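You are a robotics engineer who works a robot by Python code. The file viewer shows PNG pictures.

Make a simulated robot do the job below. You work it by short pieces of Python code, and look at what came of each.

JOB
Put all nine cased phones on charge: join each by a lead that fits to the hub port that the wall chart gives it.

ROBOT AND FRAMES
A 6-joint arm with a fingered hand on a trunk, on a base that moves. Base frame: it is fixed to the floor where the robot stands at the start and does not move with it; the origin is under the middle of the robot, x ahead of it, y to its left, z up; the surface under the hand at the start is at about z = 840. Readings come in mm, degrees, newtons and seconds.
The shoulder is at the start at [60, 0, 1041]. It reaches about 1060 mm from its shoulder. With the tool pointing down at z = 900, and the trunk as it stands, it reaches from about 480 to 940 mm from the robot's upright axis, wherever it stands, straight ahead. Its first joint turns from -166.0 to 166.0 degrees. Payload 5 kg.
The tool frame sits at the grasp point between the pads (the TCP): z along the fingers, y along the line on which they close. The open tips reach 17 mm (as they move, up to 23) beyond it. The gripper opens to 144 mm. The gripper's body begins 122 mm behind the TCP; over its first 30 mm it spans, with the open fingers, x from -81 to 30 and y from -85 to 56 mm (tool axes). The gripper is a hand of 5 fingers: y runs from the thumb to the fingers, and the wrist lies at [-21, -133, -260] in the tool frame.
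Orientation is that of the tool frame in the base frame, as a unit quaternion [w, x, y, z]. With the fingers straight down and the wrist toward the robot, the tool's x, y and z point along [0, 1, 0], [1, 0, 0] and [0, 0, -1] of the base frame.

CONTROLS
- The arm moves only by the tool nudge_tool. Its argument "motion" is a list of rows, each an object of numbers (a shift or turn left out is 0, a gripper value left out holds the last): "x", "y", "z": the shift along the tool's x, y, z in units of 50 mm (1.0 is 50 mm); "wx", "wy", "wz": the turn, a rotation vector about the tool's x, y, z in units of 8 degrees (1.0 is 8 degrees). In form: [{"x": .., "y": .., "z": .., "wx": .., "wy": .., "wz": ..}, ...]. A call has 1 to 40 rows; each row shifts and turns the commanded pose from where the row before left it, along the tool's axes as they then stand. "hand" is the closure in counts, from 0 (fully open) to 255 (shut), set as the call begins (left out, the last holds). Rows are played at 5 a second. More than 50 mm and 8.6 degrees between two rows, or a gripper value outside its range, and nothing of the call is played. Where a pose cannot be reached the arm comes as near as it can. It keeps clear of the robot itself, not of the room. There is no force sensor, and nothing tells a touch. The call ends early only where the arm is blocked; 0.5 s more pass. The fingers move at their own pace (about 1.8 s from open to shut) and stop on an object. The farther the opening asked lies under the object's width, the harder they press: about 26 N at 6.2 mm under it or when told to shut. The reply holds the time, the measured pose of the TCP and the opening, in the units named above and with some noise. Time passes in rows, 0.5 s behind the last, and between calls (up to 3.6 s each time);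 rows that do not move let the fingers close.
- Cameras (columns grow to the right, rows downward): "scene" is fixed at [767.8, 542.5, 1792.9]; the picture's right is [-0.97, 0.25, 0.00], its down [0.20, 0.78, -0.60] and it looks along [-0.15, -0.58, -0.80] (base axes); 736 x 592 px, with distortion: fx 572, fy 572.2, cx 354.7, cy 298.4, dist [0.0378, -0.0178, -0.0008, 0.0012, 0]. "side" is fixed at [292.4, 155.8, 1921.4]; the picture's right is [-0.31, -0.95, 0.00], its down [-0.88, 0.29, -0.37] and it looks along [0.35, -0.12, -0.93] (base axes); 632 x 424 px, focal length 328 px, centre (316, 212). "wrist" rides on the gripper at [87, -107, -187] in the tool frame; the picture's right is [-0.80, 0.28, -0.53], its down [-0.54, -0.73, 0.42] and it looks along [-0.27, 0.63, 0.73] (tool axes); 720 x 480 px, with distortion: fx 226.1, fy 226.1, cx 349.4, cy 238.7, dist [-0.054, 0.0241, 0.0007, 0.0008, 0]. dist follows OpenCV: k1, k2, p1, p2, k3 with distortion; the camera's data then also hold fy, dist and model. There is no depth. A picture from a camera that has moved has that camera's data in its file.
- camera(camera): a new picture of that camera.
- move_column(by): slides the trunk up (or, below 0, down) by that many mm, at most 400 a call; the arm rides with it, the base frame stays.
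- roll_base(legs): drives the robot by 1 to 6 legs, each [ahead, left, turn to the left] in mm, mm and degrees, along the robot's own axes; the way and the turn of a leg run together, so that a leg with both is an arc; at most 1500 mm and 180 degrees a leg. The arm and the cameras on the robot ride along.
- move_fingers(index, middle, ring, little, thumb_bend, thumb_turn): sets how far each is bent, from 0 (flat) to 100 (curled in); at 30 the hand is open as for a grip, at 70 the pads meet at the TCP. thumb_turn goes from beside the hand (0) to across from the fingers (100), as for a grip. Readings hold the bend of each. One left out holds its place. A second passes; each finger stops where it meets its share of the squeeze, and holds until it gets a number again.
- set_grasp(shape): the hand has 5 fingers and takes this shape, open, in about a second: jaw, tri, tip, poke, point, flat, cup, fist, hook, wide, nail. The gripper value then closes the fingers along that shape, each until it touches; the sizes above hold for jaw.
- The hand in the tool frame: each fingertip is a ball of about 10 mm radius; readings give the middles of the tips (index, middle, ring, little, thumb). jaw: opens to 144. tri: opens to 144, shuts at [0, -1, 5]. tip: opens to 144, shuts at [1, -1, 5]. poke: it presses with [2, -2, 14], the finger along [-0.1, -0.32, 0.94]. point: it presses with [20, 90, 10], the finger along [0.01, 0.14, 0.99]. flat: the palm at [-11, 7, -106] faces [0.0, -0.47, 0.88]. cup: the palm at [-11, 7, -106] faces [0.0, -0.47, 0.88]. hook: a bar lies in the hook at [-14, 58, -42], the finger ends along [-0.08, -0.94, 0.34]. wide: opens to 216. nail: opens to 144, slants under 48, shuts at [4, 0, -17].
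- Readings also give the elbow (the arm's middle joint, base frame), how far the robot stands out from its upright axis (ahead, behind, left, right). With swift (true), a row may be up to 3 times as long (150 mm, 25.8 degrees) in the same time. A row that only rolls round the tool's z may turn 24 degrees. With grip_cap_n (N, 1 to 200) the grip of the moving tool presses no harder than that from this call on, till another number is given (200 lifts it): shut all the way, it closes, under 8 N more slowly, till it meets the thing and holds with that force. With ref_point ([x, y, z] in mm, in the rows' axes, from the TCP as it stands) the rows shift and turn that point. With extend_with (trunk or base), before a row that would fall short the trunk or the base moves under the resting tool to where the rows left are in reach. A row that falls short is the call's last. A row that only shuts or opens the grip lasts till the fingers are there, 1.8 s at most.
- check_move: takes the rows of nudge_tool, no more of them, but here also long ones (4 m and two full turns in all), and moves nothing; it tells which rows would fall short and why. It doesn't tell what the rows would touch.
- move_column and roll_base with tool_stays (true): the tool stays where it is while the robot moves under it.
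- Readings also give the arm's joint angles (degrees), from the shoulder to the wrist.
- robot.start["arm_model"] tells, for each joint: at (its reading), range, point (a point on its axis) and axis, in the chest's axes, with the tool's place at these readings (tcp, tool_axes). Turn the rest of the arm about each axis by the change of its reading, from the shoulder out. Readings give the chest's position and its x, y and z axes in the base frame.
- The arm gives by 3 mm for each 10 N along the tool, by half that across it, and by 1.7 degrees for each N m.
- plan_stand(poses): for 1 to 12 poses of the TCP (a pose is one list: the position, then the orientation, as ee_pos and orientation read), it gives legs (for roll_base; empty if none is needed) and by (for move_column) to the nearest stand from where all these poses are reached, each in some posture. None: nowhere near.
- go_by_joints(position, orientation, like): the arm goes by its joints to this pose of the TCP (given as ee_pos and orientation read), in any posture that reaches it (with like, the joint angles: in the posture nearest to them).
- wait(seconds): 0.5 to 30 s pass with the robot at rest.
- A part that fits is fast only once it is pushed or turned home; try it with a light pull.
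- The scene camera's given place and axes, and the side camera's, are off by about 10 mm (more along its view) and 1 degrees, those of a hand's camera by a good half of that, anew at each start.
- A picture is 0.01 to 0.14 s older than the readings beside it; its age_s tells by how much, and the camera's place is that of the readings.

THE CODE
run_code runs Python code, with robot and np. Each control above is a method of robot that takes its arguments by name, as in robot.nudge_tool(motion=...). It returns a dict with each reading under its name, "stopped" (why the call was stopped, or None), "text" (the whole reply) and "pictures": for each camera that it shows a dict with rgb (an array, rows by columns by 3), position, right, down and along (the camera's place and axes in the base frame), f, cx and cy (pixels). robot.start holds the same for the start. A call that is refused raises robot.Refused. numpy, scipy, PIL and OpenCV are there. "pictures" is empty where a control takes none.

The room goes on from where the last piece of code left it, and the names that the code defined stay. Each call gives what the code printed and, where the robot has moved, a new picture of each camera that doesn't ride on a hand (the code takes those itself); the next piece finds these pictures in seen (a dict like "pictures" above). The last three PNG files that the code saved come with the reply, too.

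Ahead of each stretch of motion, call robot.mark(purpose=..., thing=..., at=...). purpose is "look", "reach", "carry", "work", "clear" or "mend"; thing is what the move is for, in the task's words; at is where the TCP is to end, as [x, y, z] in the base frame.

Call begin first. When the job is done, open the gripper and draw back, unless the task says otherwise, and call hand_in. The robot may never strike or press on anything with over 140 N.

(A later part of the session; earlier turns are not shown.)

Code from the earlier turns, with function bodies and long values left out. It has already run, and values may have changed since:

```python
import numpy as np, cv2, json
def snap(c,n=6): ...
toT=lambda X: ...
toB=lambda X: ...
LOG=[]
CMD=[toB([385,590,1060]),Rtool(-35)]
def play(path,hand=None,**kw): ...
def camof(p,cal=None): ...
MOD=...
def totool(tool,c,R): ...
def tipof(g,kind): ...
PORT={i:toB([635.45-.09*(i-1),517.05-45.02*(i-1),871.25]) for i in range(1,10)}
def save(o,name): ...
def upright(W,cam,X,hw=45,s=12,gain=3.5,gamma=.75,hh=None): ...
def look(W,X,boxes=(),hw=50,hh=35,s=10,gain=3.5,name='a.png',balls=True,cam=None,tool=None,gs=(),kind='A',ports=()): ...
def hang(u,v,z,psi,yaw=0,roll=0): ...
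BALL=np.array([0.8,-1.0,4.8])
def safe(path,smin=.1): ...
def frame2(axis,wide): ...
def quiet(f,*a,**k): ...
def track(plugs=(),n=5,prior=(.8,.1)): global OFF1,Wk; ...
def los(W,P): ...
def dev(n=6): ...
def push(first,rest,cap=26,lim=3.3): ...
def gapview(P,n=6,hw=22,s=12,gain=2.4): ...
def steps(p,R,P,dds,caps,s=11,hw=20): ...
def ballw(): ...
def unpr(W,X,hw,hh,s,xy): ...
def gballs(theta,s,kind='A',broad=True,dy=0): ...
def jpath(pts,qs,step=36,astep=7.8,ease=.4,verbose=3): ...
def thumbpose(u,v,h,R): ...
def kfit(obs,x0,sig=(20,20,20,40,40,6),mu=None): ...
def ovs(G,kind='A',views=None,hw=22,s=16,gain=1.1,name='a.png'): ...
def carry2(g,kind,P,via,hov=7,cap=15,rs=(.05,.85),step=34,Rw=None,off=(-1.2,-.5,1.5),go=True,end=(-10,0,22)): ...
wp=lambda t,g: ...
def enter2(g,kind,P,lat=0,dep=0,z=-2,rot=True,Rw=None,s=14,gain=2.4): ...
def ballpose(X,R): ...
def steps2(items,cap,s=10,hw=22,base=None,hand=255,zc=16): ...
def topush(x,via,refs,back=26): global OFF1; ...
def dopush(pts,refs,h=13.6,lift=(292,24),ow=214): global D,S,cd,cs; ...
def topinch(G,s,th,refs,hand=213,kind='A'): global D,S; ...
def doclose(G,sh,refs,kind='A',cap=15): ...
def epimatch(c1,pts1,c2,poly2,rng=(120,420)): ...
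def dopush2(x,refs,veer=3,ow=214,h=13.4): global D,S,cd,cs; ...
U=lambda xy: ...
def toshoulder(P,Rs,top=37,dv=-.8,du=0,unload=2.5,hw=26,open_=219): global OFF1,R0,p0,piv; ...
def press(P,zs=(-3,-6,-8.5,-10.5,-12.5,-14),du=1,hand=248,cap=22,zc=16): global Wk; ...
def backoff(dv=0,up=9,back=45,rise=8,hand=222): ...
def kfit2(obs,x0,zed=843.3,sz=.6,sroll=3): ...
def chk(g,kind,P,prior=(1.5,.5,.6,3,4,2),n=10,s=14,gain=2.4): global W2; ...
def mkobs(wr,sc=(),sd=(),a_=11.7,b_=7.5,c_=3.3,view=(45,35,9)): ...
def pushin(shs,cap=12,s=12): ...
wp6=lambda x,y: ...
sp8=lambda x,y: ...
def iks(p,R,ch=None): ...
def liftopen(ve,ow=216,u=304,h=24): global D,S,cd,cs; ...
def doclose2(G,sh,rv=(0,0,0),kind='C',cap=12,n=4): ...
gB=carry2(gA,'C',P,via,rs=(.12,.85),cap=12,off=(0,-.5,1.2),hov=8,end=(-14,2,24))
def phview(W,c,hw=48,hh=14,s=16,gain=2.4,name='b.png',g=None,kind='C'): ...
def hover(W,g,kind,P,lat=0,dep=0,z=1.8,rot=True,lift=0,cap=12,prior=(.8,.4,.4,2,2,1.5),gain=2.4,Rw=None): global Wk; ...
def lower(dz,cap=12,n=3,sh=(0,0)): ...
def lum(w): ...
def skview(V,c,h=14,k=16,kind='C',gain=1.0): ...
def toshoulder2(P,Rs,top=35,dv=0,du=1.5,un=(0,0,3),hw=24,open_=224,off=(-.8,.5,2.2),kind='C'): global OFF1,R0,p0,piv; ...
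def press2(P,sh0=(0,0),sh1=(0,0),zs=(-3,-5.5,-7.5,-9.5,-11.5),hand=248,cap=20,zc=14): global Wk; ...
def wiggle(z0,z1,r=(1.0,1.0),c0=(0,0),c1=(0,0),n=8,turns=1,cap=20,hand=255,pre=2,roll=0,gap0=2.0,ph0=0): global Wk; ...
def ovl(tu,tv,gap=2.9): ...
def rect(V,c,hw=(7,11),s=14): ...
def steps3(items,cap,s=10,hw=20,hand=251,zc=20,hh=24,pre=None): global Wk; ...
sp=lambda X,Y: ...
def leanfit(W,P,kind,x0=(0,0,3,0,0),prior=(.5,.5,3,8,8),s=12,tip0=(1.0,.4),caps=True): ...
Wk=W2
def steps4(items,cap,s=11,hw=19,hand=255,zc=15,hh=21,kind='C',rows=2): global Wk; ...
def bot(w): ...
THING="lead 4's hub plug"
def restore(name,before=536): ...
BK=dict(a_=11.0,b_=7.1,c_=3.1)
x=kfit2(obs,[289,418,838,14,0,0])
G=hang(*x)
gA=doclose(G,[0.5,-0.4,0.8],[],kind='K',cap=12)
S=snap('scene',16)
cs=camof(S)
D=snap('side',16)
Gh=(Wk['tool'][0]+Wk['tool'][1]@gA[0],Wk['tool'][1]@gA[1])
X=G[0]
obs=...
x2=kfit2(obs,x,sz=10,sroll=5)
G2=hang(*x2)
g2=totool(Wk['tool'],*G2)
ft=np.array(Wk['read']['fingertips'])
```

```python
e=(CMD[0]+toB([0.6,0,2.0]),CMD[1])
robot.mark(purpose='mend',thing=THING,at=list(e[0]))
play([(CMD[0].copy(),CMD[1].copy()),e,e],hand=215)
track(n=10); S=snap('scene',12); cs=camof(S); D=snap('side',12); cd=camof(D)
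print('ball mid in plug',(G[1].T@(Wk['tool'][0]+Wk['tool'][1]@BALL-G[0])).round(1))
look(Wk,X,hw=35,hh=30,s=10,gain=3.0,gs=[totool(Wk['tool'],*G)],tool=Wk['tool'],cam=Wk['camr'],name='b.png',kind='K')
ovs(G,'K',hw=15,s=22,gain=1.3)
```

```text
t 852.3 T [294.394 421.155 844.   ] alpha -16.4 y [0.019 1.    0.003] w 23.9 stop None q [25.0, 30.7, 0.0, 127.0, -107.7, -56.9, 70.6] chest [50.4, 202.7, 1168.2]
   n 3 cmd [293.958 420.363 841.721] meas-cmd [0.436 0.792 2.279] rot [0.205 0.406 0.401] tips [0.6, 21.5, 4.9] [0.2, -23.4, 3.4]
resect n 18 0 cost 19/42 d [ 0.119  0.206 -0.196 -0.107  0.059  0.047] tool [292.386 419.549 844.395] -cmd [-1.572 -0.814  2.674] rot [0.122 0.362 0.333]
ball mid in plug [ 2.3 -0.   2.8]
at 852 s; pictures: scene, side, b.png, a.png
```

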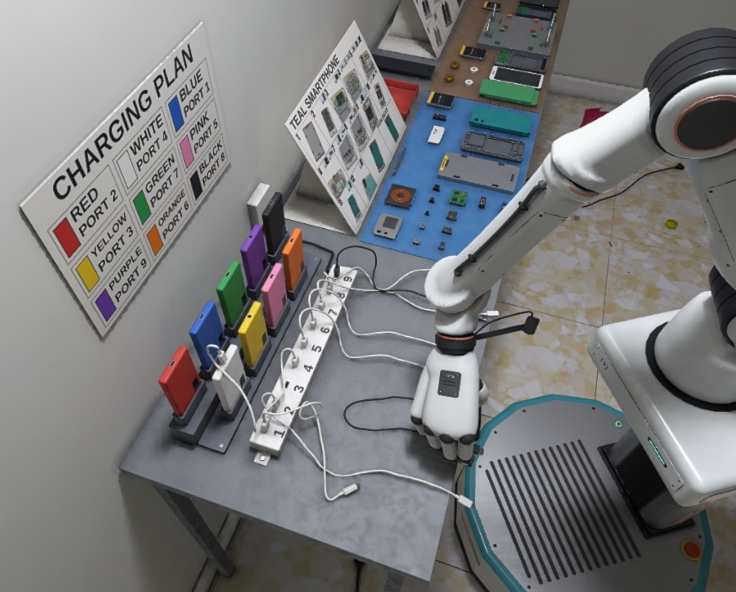

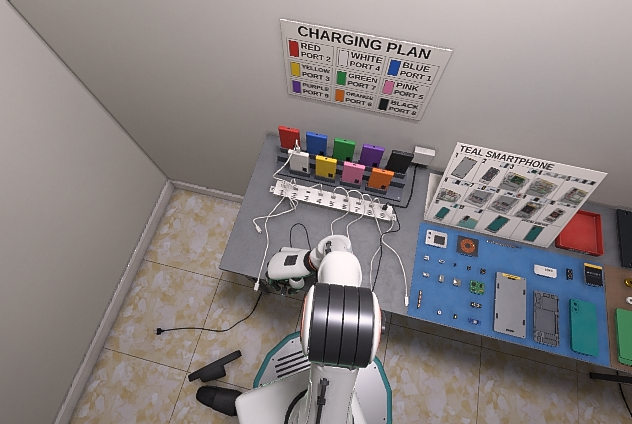

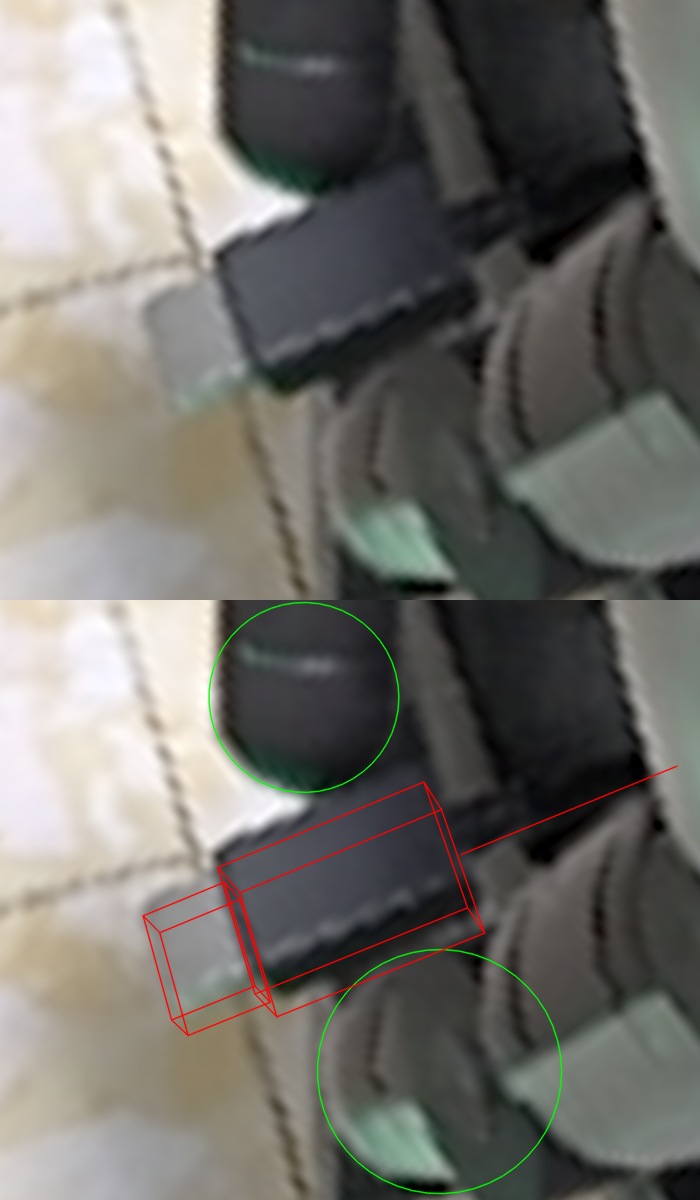

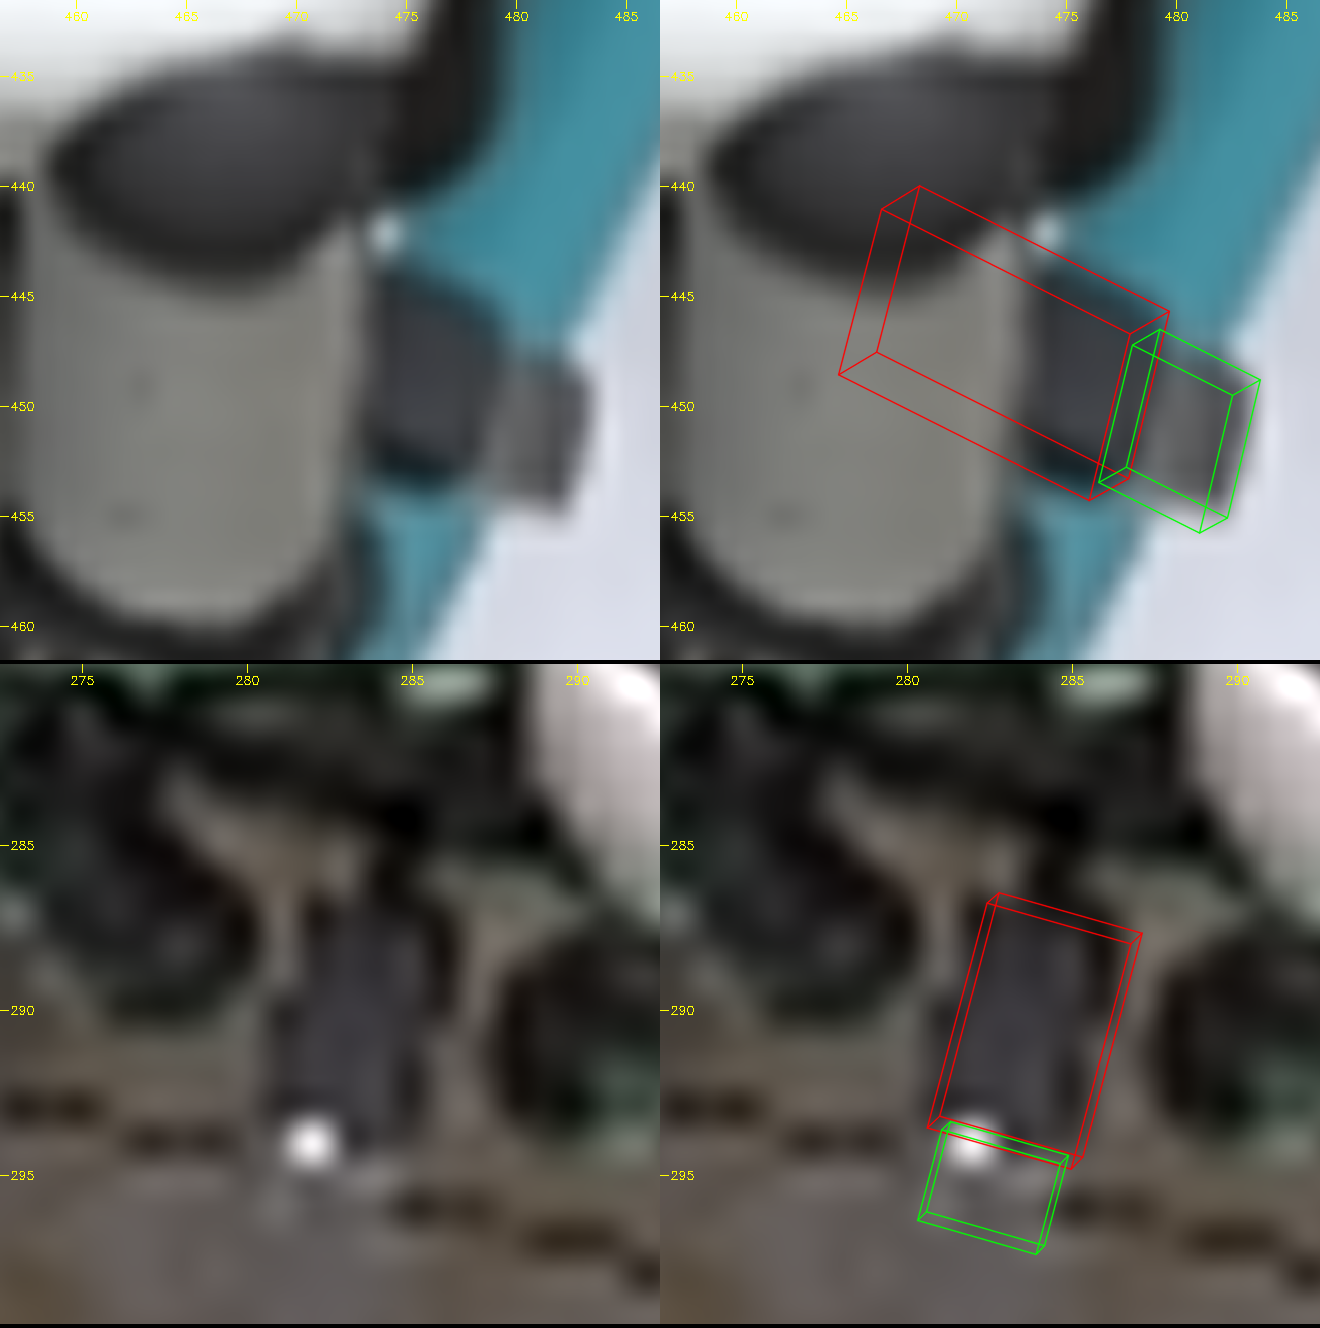

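```python
obs=mkobs(dict(tl=(216,259),tr=(259,362),cl=(420,165),cr=(462,272)),dict(tr=(479.4,446.6),tl=(477.8,453.3)),dict(tl=(280.5,293.3),tr=(285.0,294.3),cl=(281.7,286.9),cr=(286.2,287.9)),view=(35,30,10),**BK)
obs+=[(Wk['camr'],np.ravel(unpr(Wk,X,35,30,10,(144,313))),(-20.2,5.9,2.2)),(Wk['camr'],np.ravel(unpr(Wk,X,35,30,10,(174,400))),(-20.2,-5.9,2.2)),(cs,np.array([483.4,449.2]),(-20.2,-5.9,2.2)),(cs,np.array([482.2,454.9]),(-20.2,5.9,2.2))]
x2=kfit2(obs,x2,sz=3,sroll=4); G=hang(*x2)
b=G[1].T@(Wk['tool'][0]+Wk['tool'][1]@BALL-G[0]); print('ball mid in plug',b.round(1))
sh=toT(G[1]@(np.array([1.2,-.7,.5])-b)); print(sh)
```

```text
kfit [289.2 420.4 837.6  17.3   2.   -5.3] res [ 0.4 -0.1 -0.5  0.5 -0.3 -0.4 -0.2  0.2 -0.2 -0.6 -0.3  0.3 -0.2  0.1 -0.5  0.   0.  -0.3 -0.3 -0.3  0.3 -0.4 -0.1  0.2  0.1 -0.4 -0.   0.2] [-1.3  0.2]
ball mid in plug [ 1.7 -2.   1.8]
[-0.084  1.211 -1.513]
at 852 s; pictures: none, as the robot has not moved
```

```python
G=hang(289.2,420.4,838.3,18.5,1,-3)
robot.mark(purpose='reach',thing=THING,at=list(CMD[0]))
gA=doclose(G,[0,1.0,-.4],[],kind='K',cap=12); print(gA[0])
S=snap('scene',12); cs=camof(S); D=snap('side',12); cd=camof(D)
Gh=(Wk['tool'][0]+Wk['tool'][1]@gA[0],Wk['tool'][1]@gA[1]); ovs(Gh,'K',hw=15,s=22,gain=1.3,name='c.png')
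```

```text
t 853.6 T [294.803 420.706 843.1  ] alpha -16.4 y [0.019 1.    0.003] w 13.2 stop None q [25.0, 30.8, 0.0, 127.1, -107.6, -56.9, 70.5] chest [50.4, 202.7, 1168.2]
   n 4 cmd [293.958 421.363 841.321] meas-cmd [ 0.846 -0.657  1.779] rot [0.205 0.406 0.401] tips [0.5, 14.6, 5.0] [0.0, -17.3, 4.0]
resect n 18 0 cost 18/42 d [-0.026  0.074 -0.115 -0.035  0.009  0.022] tool [292.97  419.062 844.358] -cmd [-0.988 -2.301  3.037] rot [0.131 0.403 0.313]
hfit d [ 0.248 -0.265  0.03   1.553  0.056  1.877] cost 1.05 tip [18.457 -0.861 18.316] balls [ 3.  13.9  0.9] [  1.7 -18.    1. ]
theta 55.21011706062954
   centre [289.417 419.69  838.419] tip [270.082 418.685 831.993] axis [94.8  4.9 31.5] wide [-4.  99.9 -3.4]
[1.744 0.546 6.704]
at 854 s; pictures: scene, side, a.png, b.png, c.png
```

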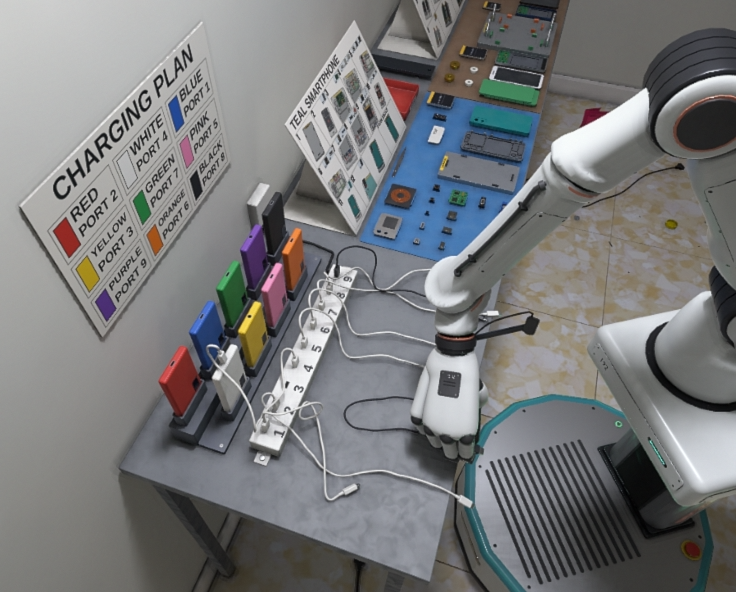

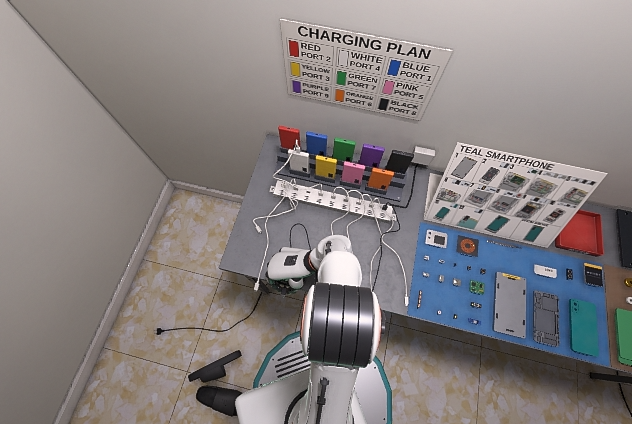

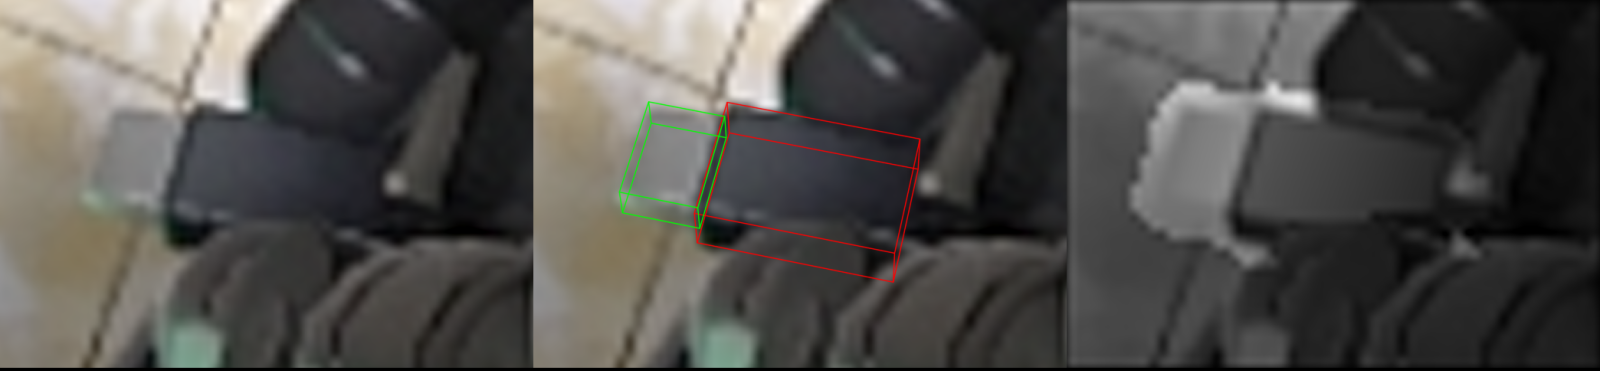

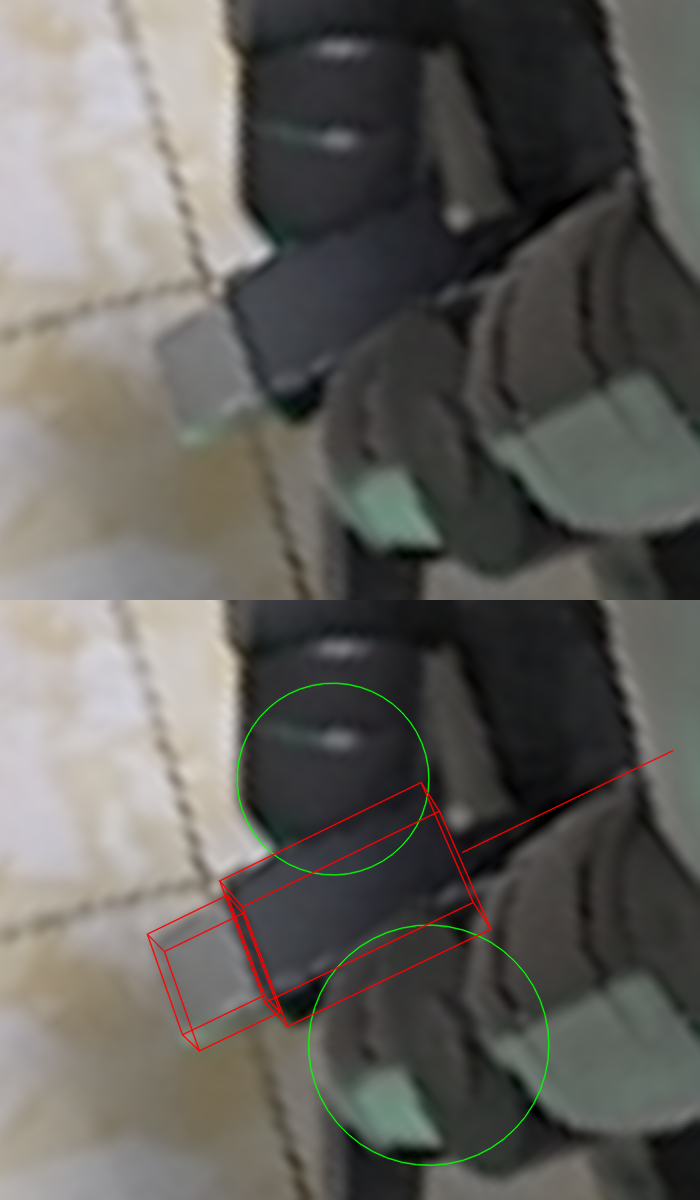

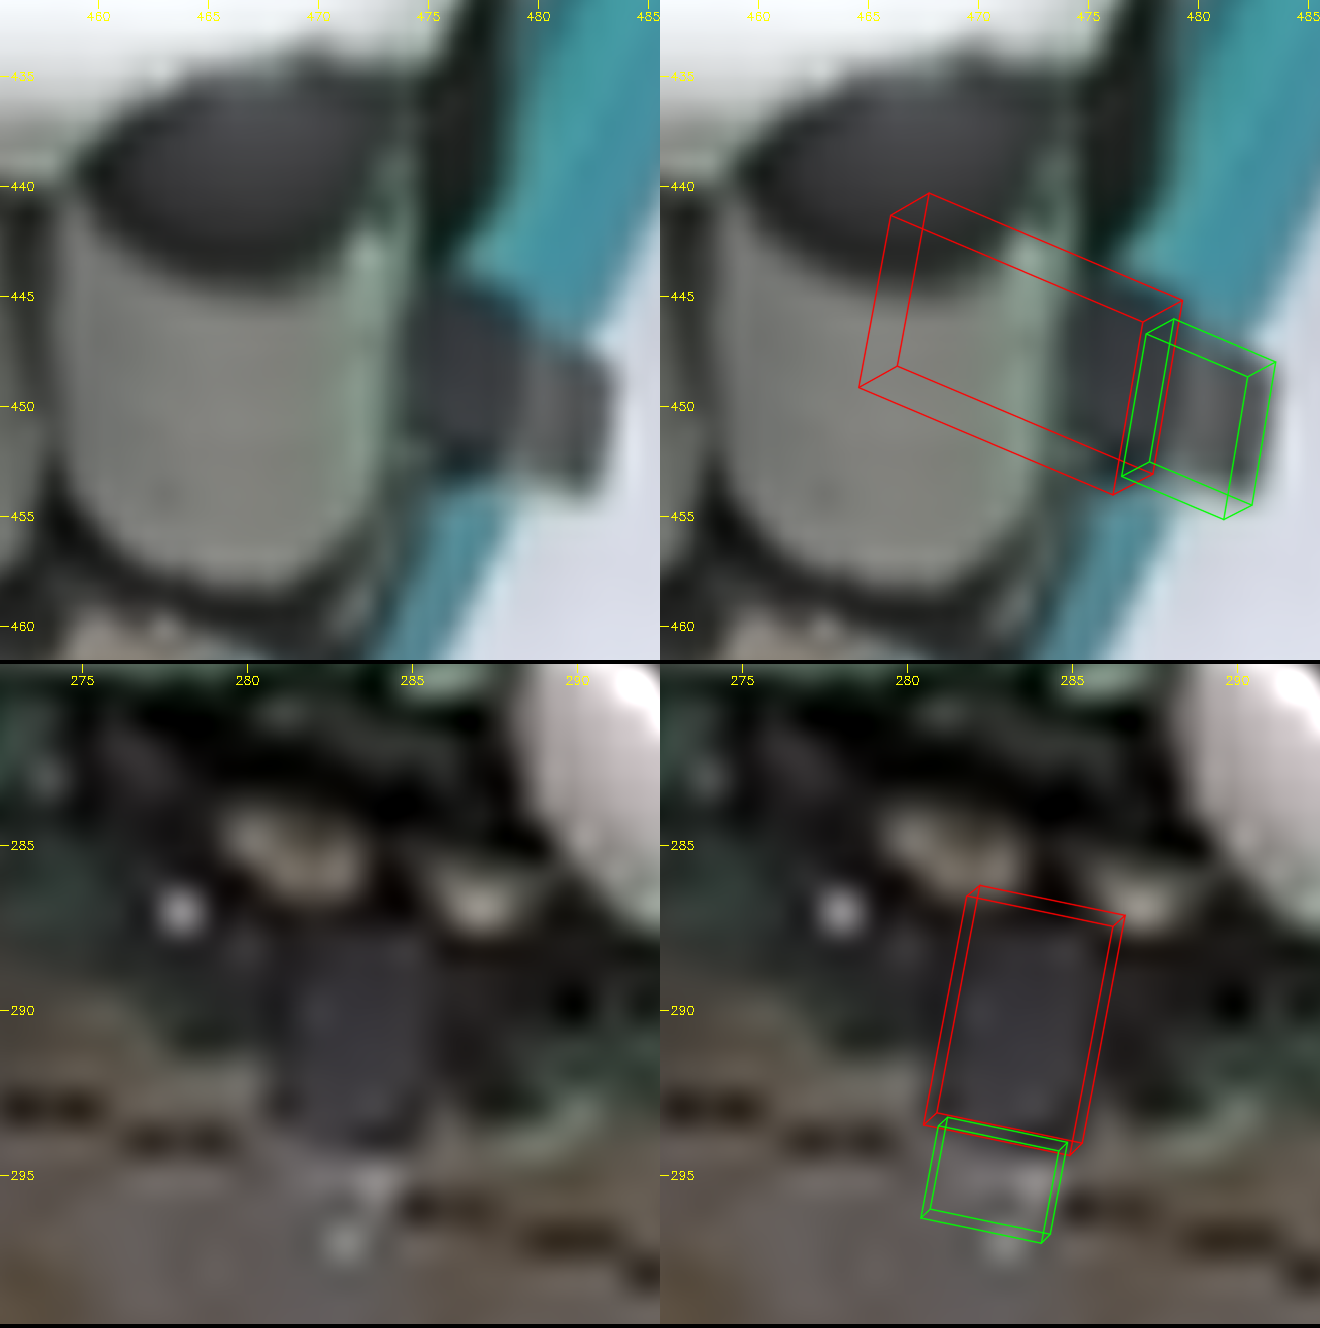

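```python
P=PORT[3]
Pf=P+toB([-9,0,0])
path=carry2(gA,'K',Pf,[(298,420,885),(440,422,945)],rs=(.12,.85),cap=12,off=(-.6,-.8,2.0),hov=6,end=(-42,0,14),go=False)
for p,R in path[-6:]: print(toT(p+R@tipof(gA,'K')).round(0))
gB=carry2(gA,'K',Pf,[(298,420,885),(440,422,945)],rs=(.12,.85),cap=12,off=(-.6,-.8,2.0),hov=6,end=(-42,0,14))
print(gB[0]); o,pr,sc=upright(Wk,Wk['camr'],P+[0,0,30],hw=75,hh=60,s=7,gain=2.4); save(o,'c.png')
```

```text
0 [293. 421. 852.] [  25.   29.  128. -108.  -57.   72.] e0.00 s0.37 st2 {'slab': 5, 'cords': 109}
   2 [297. 420. 883.] [  25.   25.  128. -110.  -60.   77.] e0.00 s0.39 st3 {'slab': 30, 'cords': 112}
   4 [326. 420. 913.] [  25.   19.  129. -110.  -58.   74.] e0.00 s0.38 st3 {'slab': 57, 'cords': 103}
   6 [370. 420. 933.] [  25.   14.  131. -106.  -51.   62.] e0.00 s0.33 st7 {'slab': 77, 'cords': 84}
   8 [422. 421. 944.] [ 25.  12. 133. -92. -43.  39.] e0.00 s0.26 st13 {'slab': 88, 'cords': 72}
   10 [474. 423. 944.] [ 25.  15. 135. -67. -42.   6.] e0.00 s0.23 st17 {'slab': 88, 'cords': 32}
   12 [524. 425. 934.] [ 25.  22. 134. -42. -50. -21.] e0.00 s0.27 st11 {'slab': 78, 'hub': 84, 'cords': -9}
   14 [566. 427. 920.] [ 26.  31. 130. -29. -60. -33.] e0.00 s0.31 st5 {'slab': 64, 'hub': 45, 'ph': 119, 'cords': -14}
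   16 [600. 427. 908.] [ 26.  36. 123. -31. -58. -32.] e0.00 s0.31 st3 {'slab': 53, 'hub': 23, 'ph': 86, 'cords': -14}
   18 [622. 427. 901.] [ 26.  38. 119. -33. -57. -31.] e0.00 s0.31 st2 {'slab': 45, 'hub': 15, 'ph': 63, 'ph2': 118, 'cords': -18}
  min {'slab': 5, 'leg': 144, 'slip': 795, 'hub': 15, 'ph': 63, 'wall': 218, 'ph2': 118, 'cords': -18, 'base': 548, 'floor': 862}
   rows 19 jstep 17 smin 0.23 [  25.   12.  119. -110.  -60.  -33.] [ 26.  38. 135. -29. -41.  77.] cam z 929
[549. 427. 901.]
[571. 427. 894.]
[589. 428. 888.]
[604. 428. 883.]
[617. 428. 878.]
[627. 428. 875.]
  min {'slab': 5, 'leg': 144, 'slip': 795, 'hub': 15, 'ph': 63, 'wall': 218, 'ph2': 118, 'cords': -18, 'base': 548, 'floor': 862}
   rows 19 jstep 17 smin 0.23 [  25.   12.  119. -110.  -60.  -33.] [ 26.  38. 135. -29. -41.  77.] cam z 929
t 857.8 T [624.056 429.024 902.2  ] alpha 54.8 y [-0.021  0.997  0.071] w 11.9 stop None q [26.5, 38.3, 0.0, 118.8, -34.2, -57.0, -29.4] chest [50.8, 202.4, 1168.2]
   n 20 cmd [622.374 426.836 900.857] meas-cmd [1.682 2.188 1.343] rot [0.133 0.419 0.385] tips [0.5, 14.6, 5.0] [-0.3, -16.6, 5.0]
resect n 5 4 cost 47/84 d [ 0.56  -1.385 -0.473 -0.296 -0.217 -0.146] tool [622.375 427.735 901.685] -cmd [0.001 0.899 0.828] rot [-0.172  0.354  0.032]
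hfit d [-0.044  0.07   0.162  1.782 -0.547 -0.847] cost 1.26 tip [18.493 -0.491 18.381] balls [ 2.8 13.9  0.3] [  1.8 -17.3   0.3]
   centre [626.676 428.766 896.404] tip [626.74  429.009 876.006] axis [ -0.3  -1.2 100. ] wide [-3.2 99.9  1.2]
   tip-target [0.47 2.   4.76]
[1.876 0.615 6.599]
at 858 s; pictures: scene, side, a.png, b.png, c.png
```

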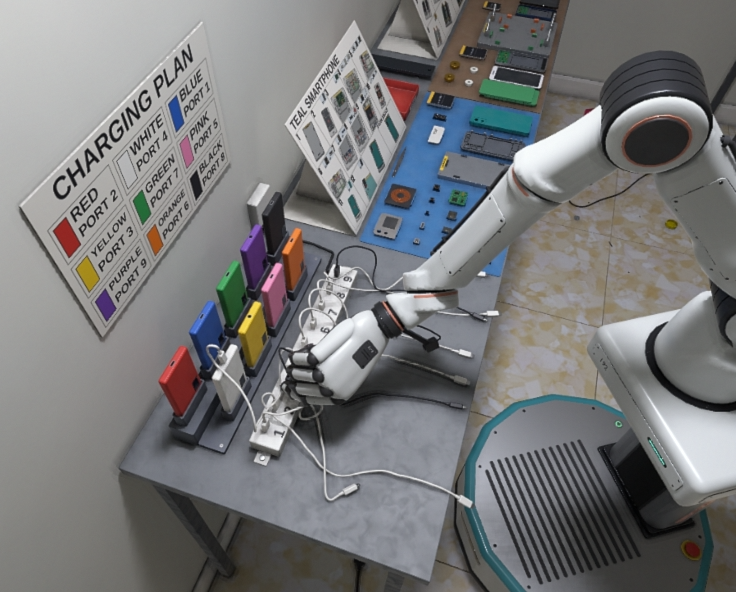

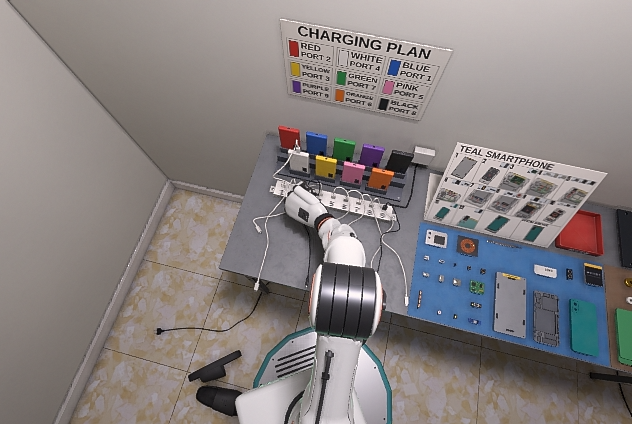

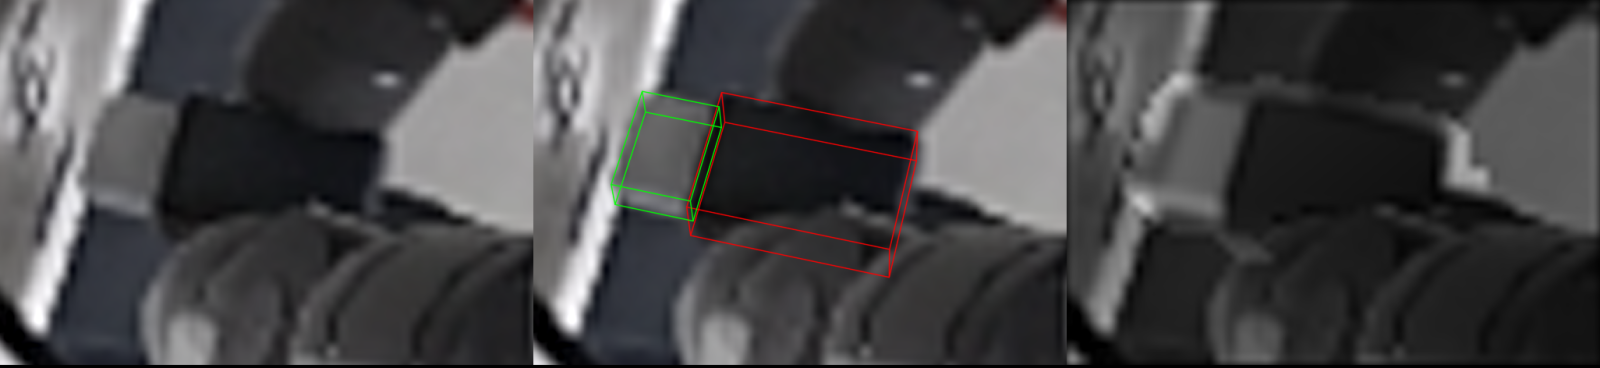

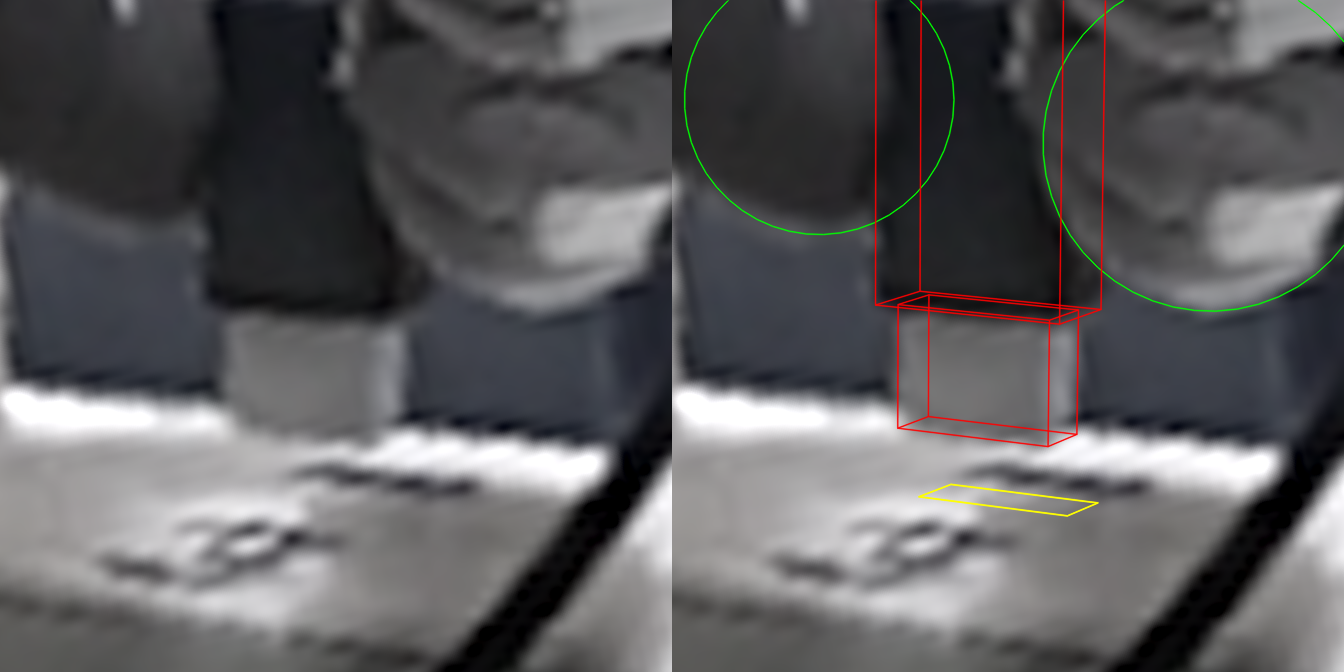

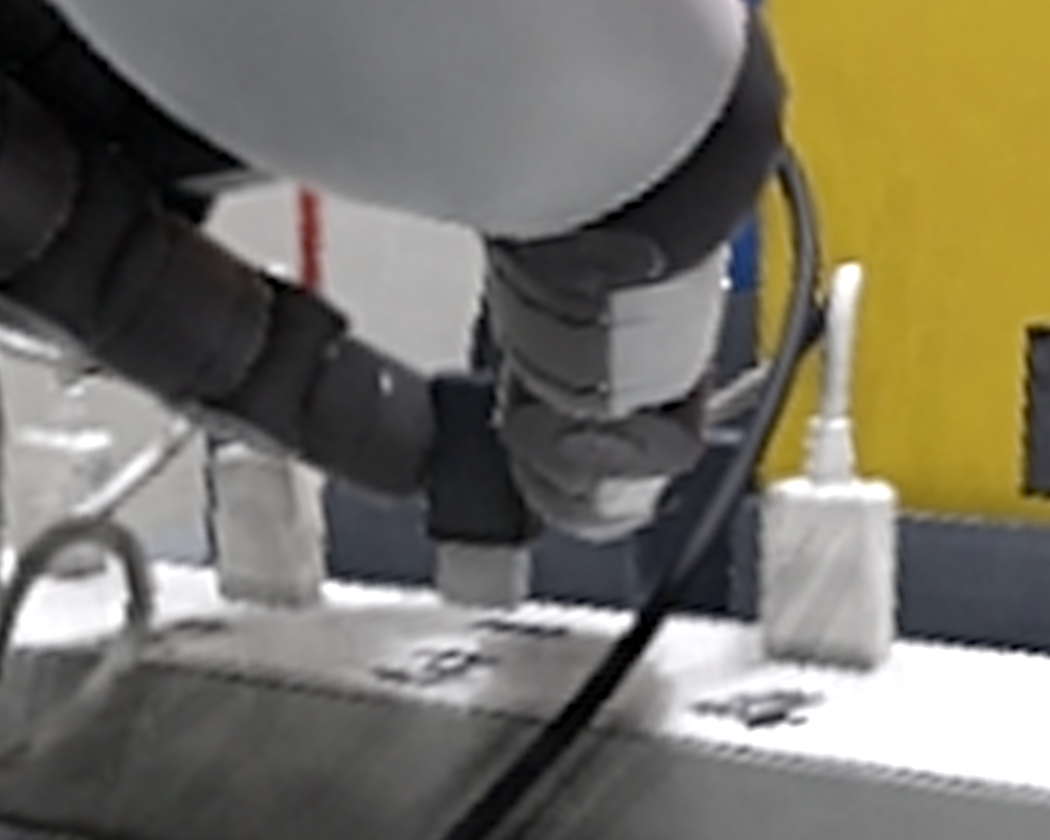

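```python
look(Wk,P+[0,0,4],hw=18,hh=12,s=24,gain=2.4,tool=Wk['tool'],cam=Wk['camr'],ports=[P],name='b.png',kind='K',balls=False)
gB=hover(Wk,gB,'K',P,lat=-.1,dep=.6,z=2.0,prior=(.8,.4,.4,2,2,1.5))
```

```text
rows 4 jstep 2 smin 0.31 [ 26.  39. 118. -32. -57. -32.] [ 26.  39. 119. -31. -55. -31.] cam z 928
t 859.0 T [631.591 426.394 900.2  ] alpha 55.0 y [0.01  0.998 0.062] w 11.9 stop None q [25.7, 38.7, 0.0, 118.0, -31.9, -55.4, -31.1] chest [50.7, 202.5, 1168.2]
   n 4 cmd [631.437 425.652 898.128] meas-cmd [0.155 0.743 2.072] rot [0.309 0.124 0.414] tips [0.5, 14.6, 5.0] [-0.3, -16.6, 5.0]
resect n 6 3 cost 21/76 d [ 1.058 -0.625 -0.245  0.051 -0.059 -0.062] tool [631.178 425.951 899.602] -cmd [-0.259  0.299  1.474] rot [0.089 0.151 0.298]
hfit d [-0.025  0.033  0.134 -0.191  0.456 -0.245] cost 1.23 tip [18.69  -0.376 18.155] balls [ 2.8 13.8  0.2] [  1.9 -17.4   0.2]
   centre [635.372 426.859 894.29 ] tip [635.283 427.035 873.891] axis [  0.4  -0.9 100. ] wide [ -0.1 100.    0.9]
   tip-target [0.01 0.03 2.64] lat -0.02 dep 0.02 w 11.9
at 859 s; pictures: scene, side, b.png, a.png
```

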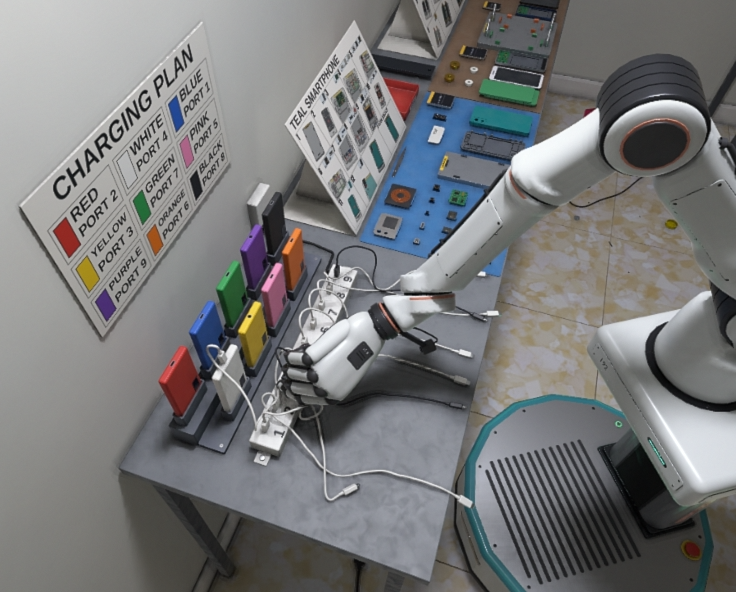

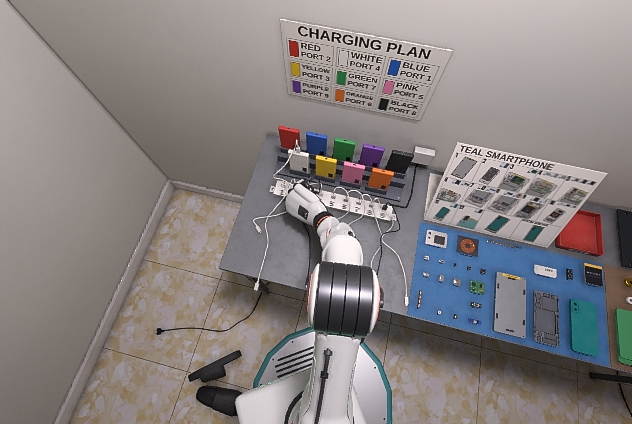

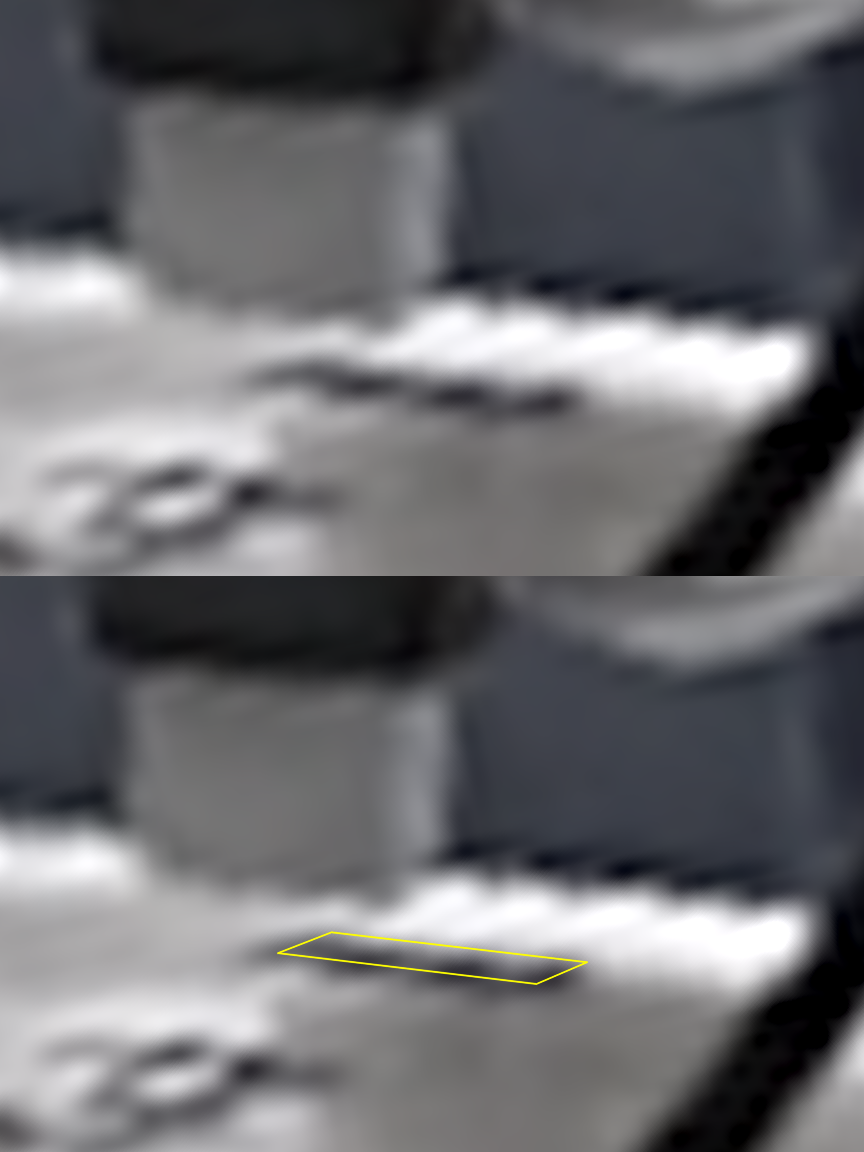

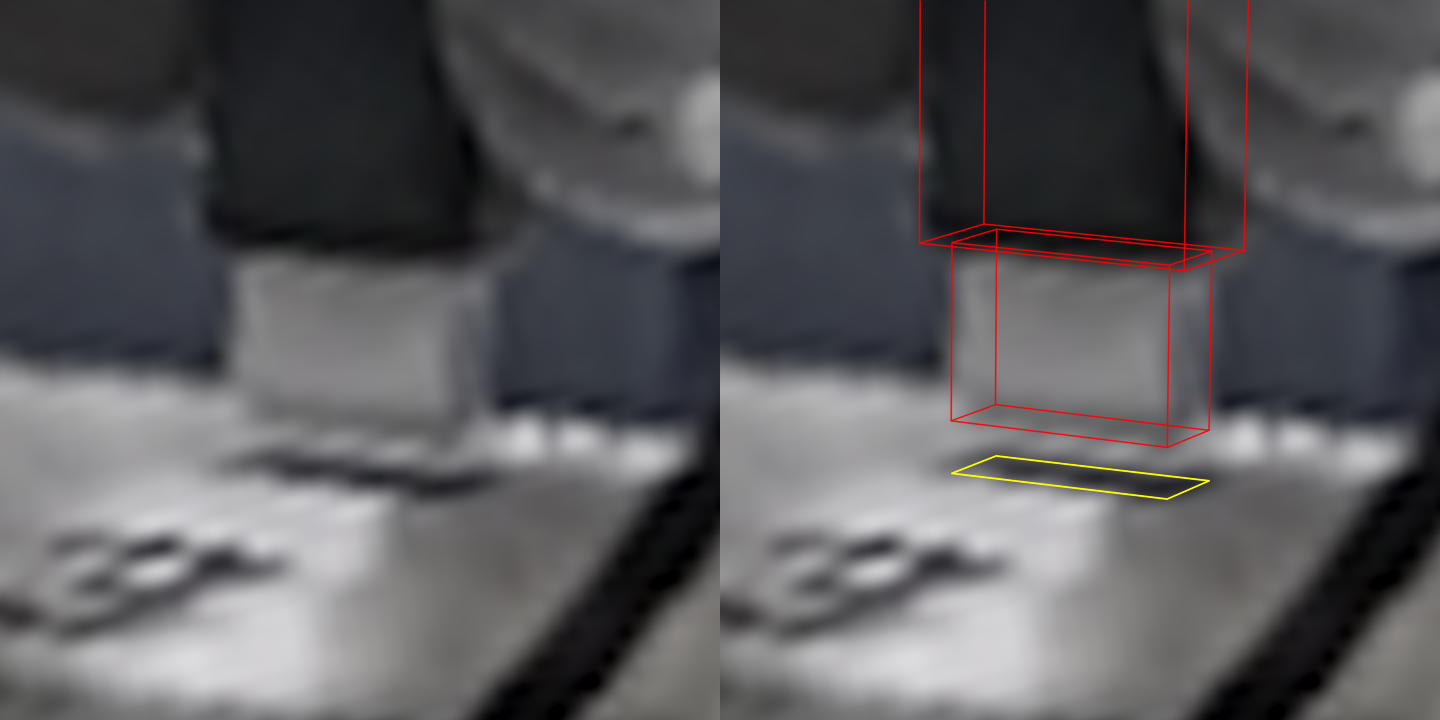

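```python
d,rt=los(Wk,P); sh=d*.85-rt*.05
p,R=CMD[0].copy(),CMD[1].copy()
robot.mark(purpose='work',thing=THING,at=list(p+[0,0,-11]))
play(safe([(p+toB([sh[0],sh[1],z]),R) for z in (-.7,-2.3,-4,-5.6,-5.6)]),hand=255,grip_cap_n=12)
g3=chk(gB,'K',P)
```

```text
rows 5 jstep 1 smin 0.31 [ 26.  39. 118. -31. -56. -32.] [ 26.  40. 118. -31. -55. -32.] cam z 922
t 860.4 T [631.428 426.646 894.3  ] alpha 55.0 y [0.01  0.998 0.062] w 11.9 stop None q [25.7, 39.5, 0.0, 117.6, -31.5, -55.7, -31.4] chest [50.6, 202.5, 1168.2]
   n 5 cmd [632.163 426.096 892.528] meas-cmd [-0.734  0.55   1.772] rot [0.309 0.124 0.414] tips [0.5, 14.6, 5.0] [-0.3, -16.6, 5.0]
resect n 5 4 cost 31/77 d [ 0.536 -1.108 -0.383 -0.052 -0.12  -0.007] tool [631.593 426.527 895.572] -cmd [-0.569  0.431  3.044] rot [0.097 0.088 0.303]
hfit d [ 0.325 -0.073  0.094  0.326  0.667  0.591] cost 1.15 tip [18.597 -0.648 17.691] balls [ 2.6 13.9  0.1] [  1.4 -17.3   0.2]
   centre [635.7  427.36 890.59] tip [635.397 427.327 870.192] axis [  1.5   0.2 100. ] wide [ -0.7 100.   -0.1]
tip-P [ 0.127  0.317 -1.058] w 11.9
at 860 s; pictures: scene, side, a.png
```

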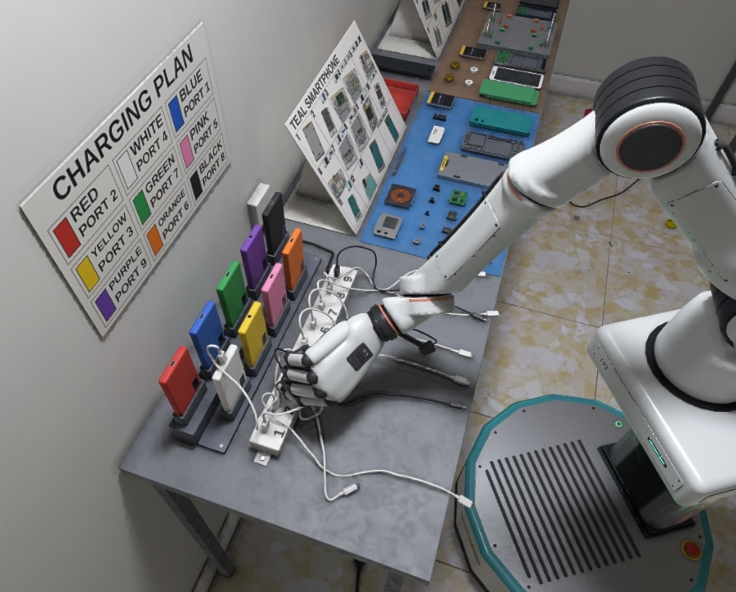

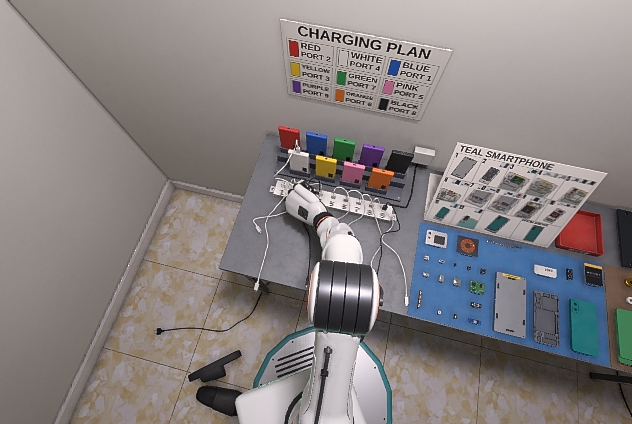

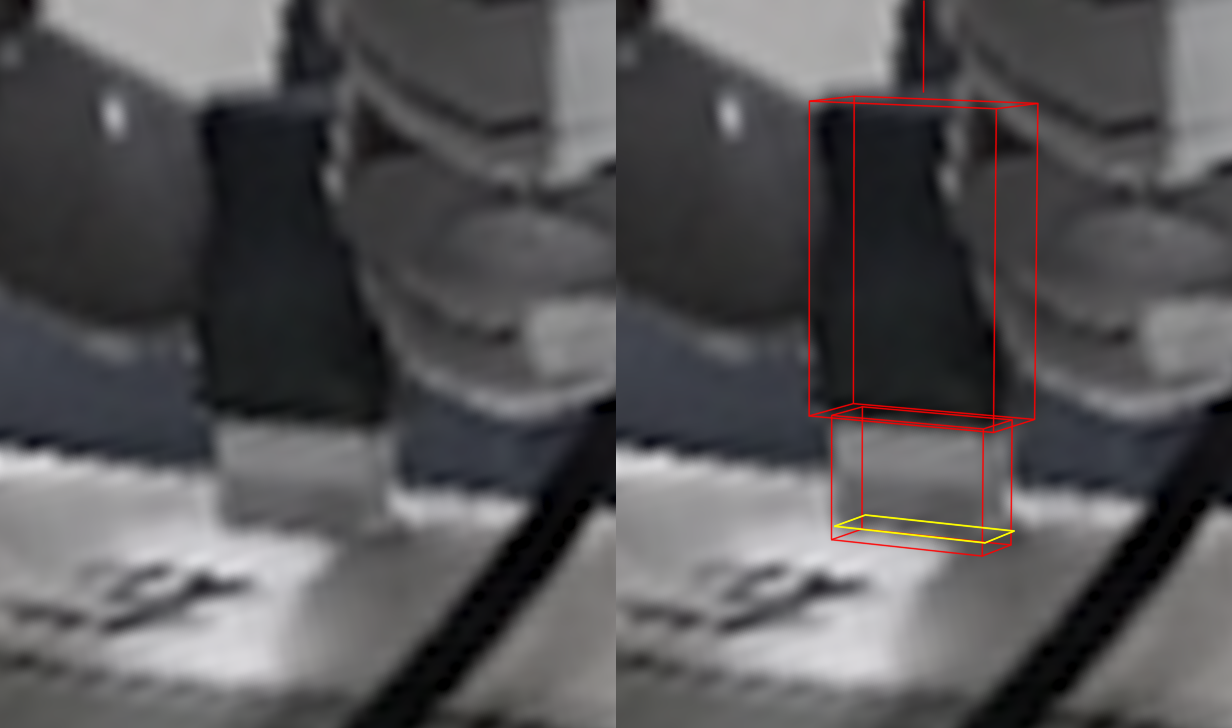

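```python
p0,R0=CMD[0].copy(),CMD[1].copy(); piv=P.copy()
pushin([(-.1,0,-1.8),(-.4,0,-3.6)])
g4=chk(g3,'K',P,prior=(1.5,.7,1.0,3,6,3))
```

```text
t 861.2 z 893.1 lag [-0.6  0.7  4.1] w 11.9 [0.5, 14.6, 5.0] [-1.6, -15.5, 3.5]
resect n 5 4 cost 56/86 d [ 0.42  -1.861  0.245 -0.364 -0.24  -0.296] tool [631.17  426.757 893.058] -cmd [-0.593  0.661  4.13 ] rot [-0.129 -0.152  0.101]
hfit d [ 0.823 -0.63   1.071 -0.159  0.133  1.221] cost 1.36 tip [18.478 -1.681 16.28 ] balls [ 2.1 14.5 -1. ] [  2.2 -15.7  -0.4]
   centre [634.24  426.926 888.928] tip [633.976 426.38  868.537] axis [  1.3   2.7 100. ] wide [ -0.1 100.   -2.7]
tip-P [-1.294 -0.63  -2.713] w 11.9
at 861 s; pictures: scene, side, a.png
```

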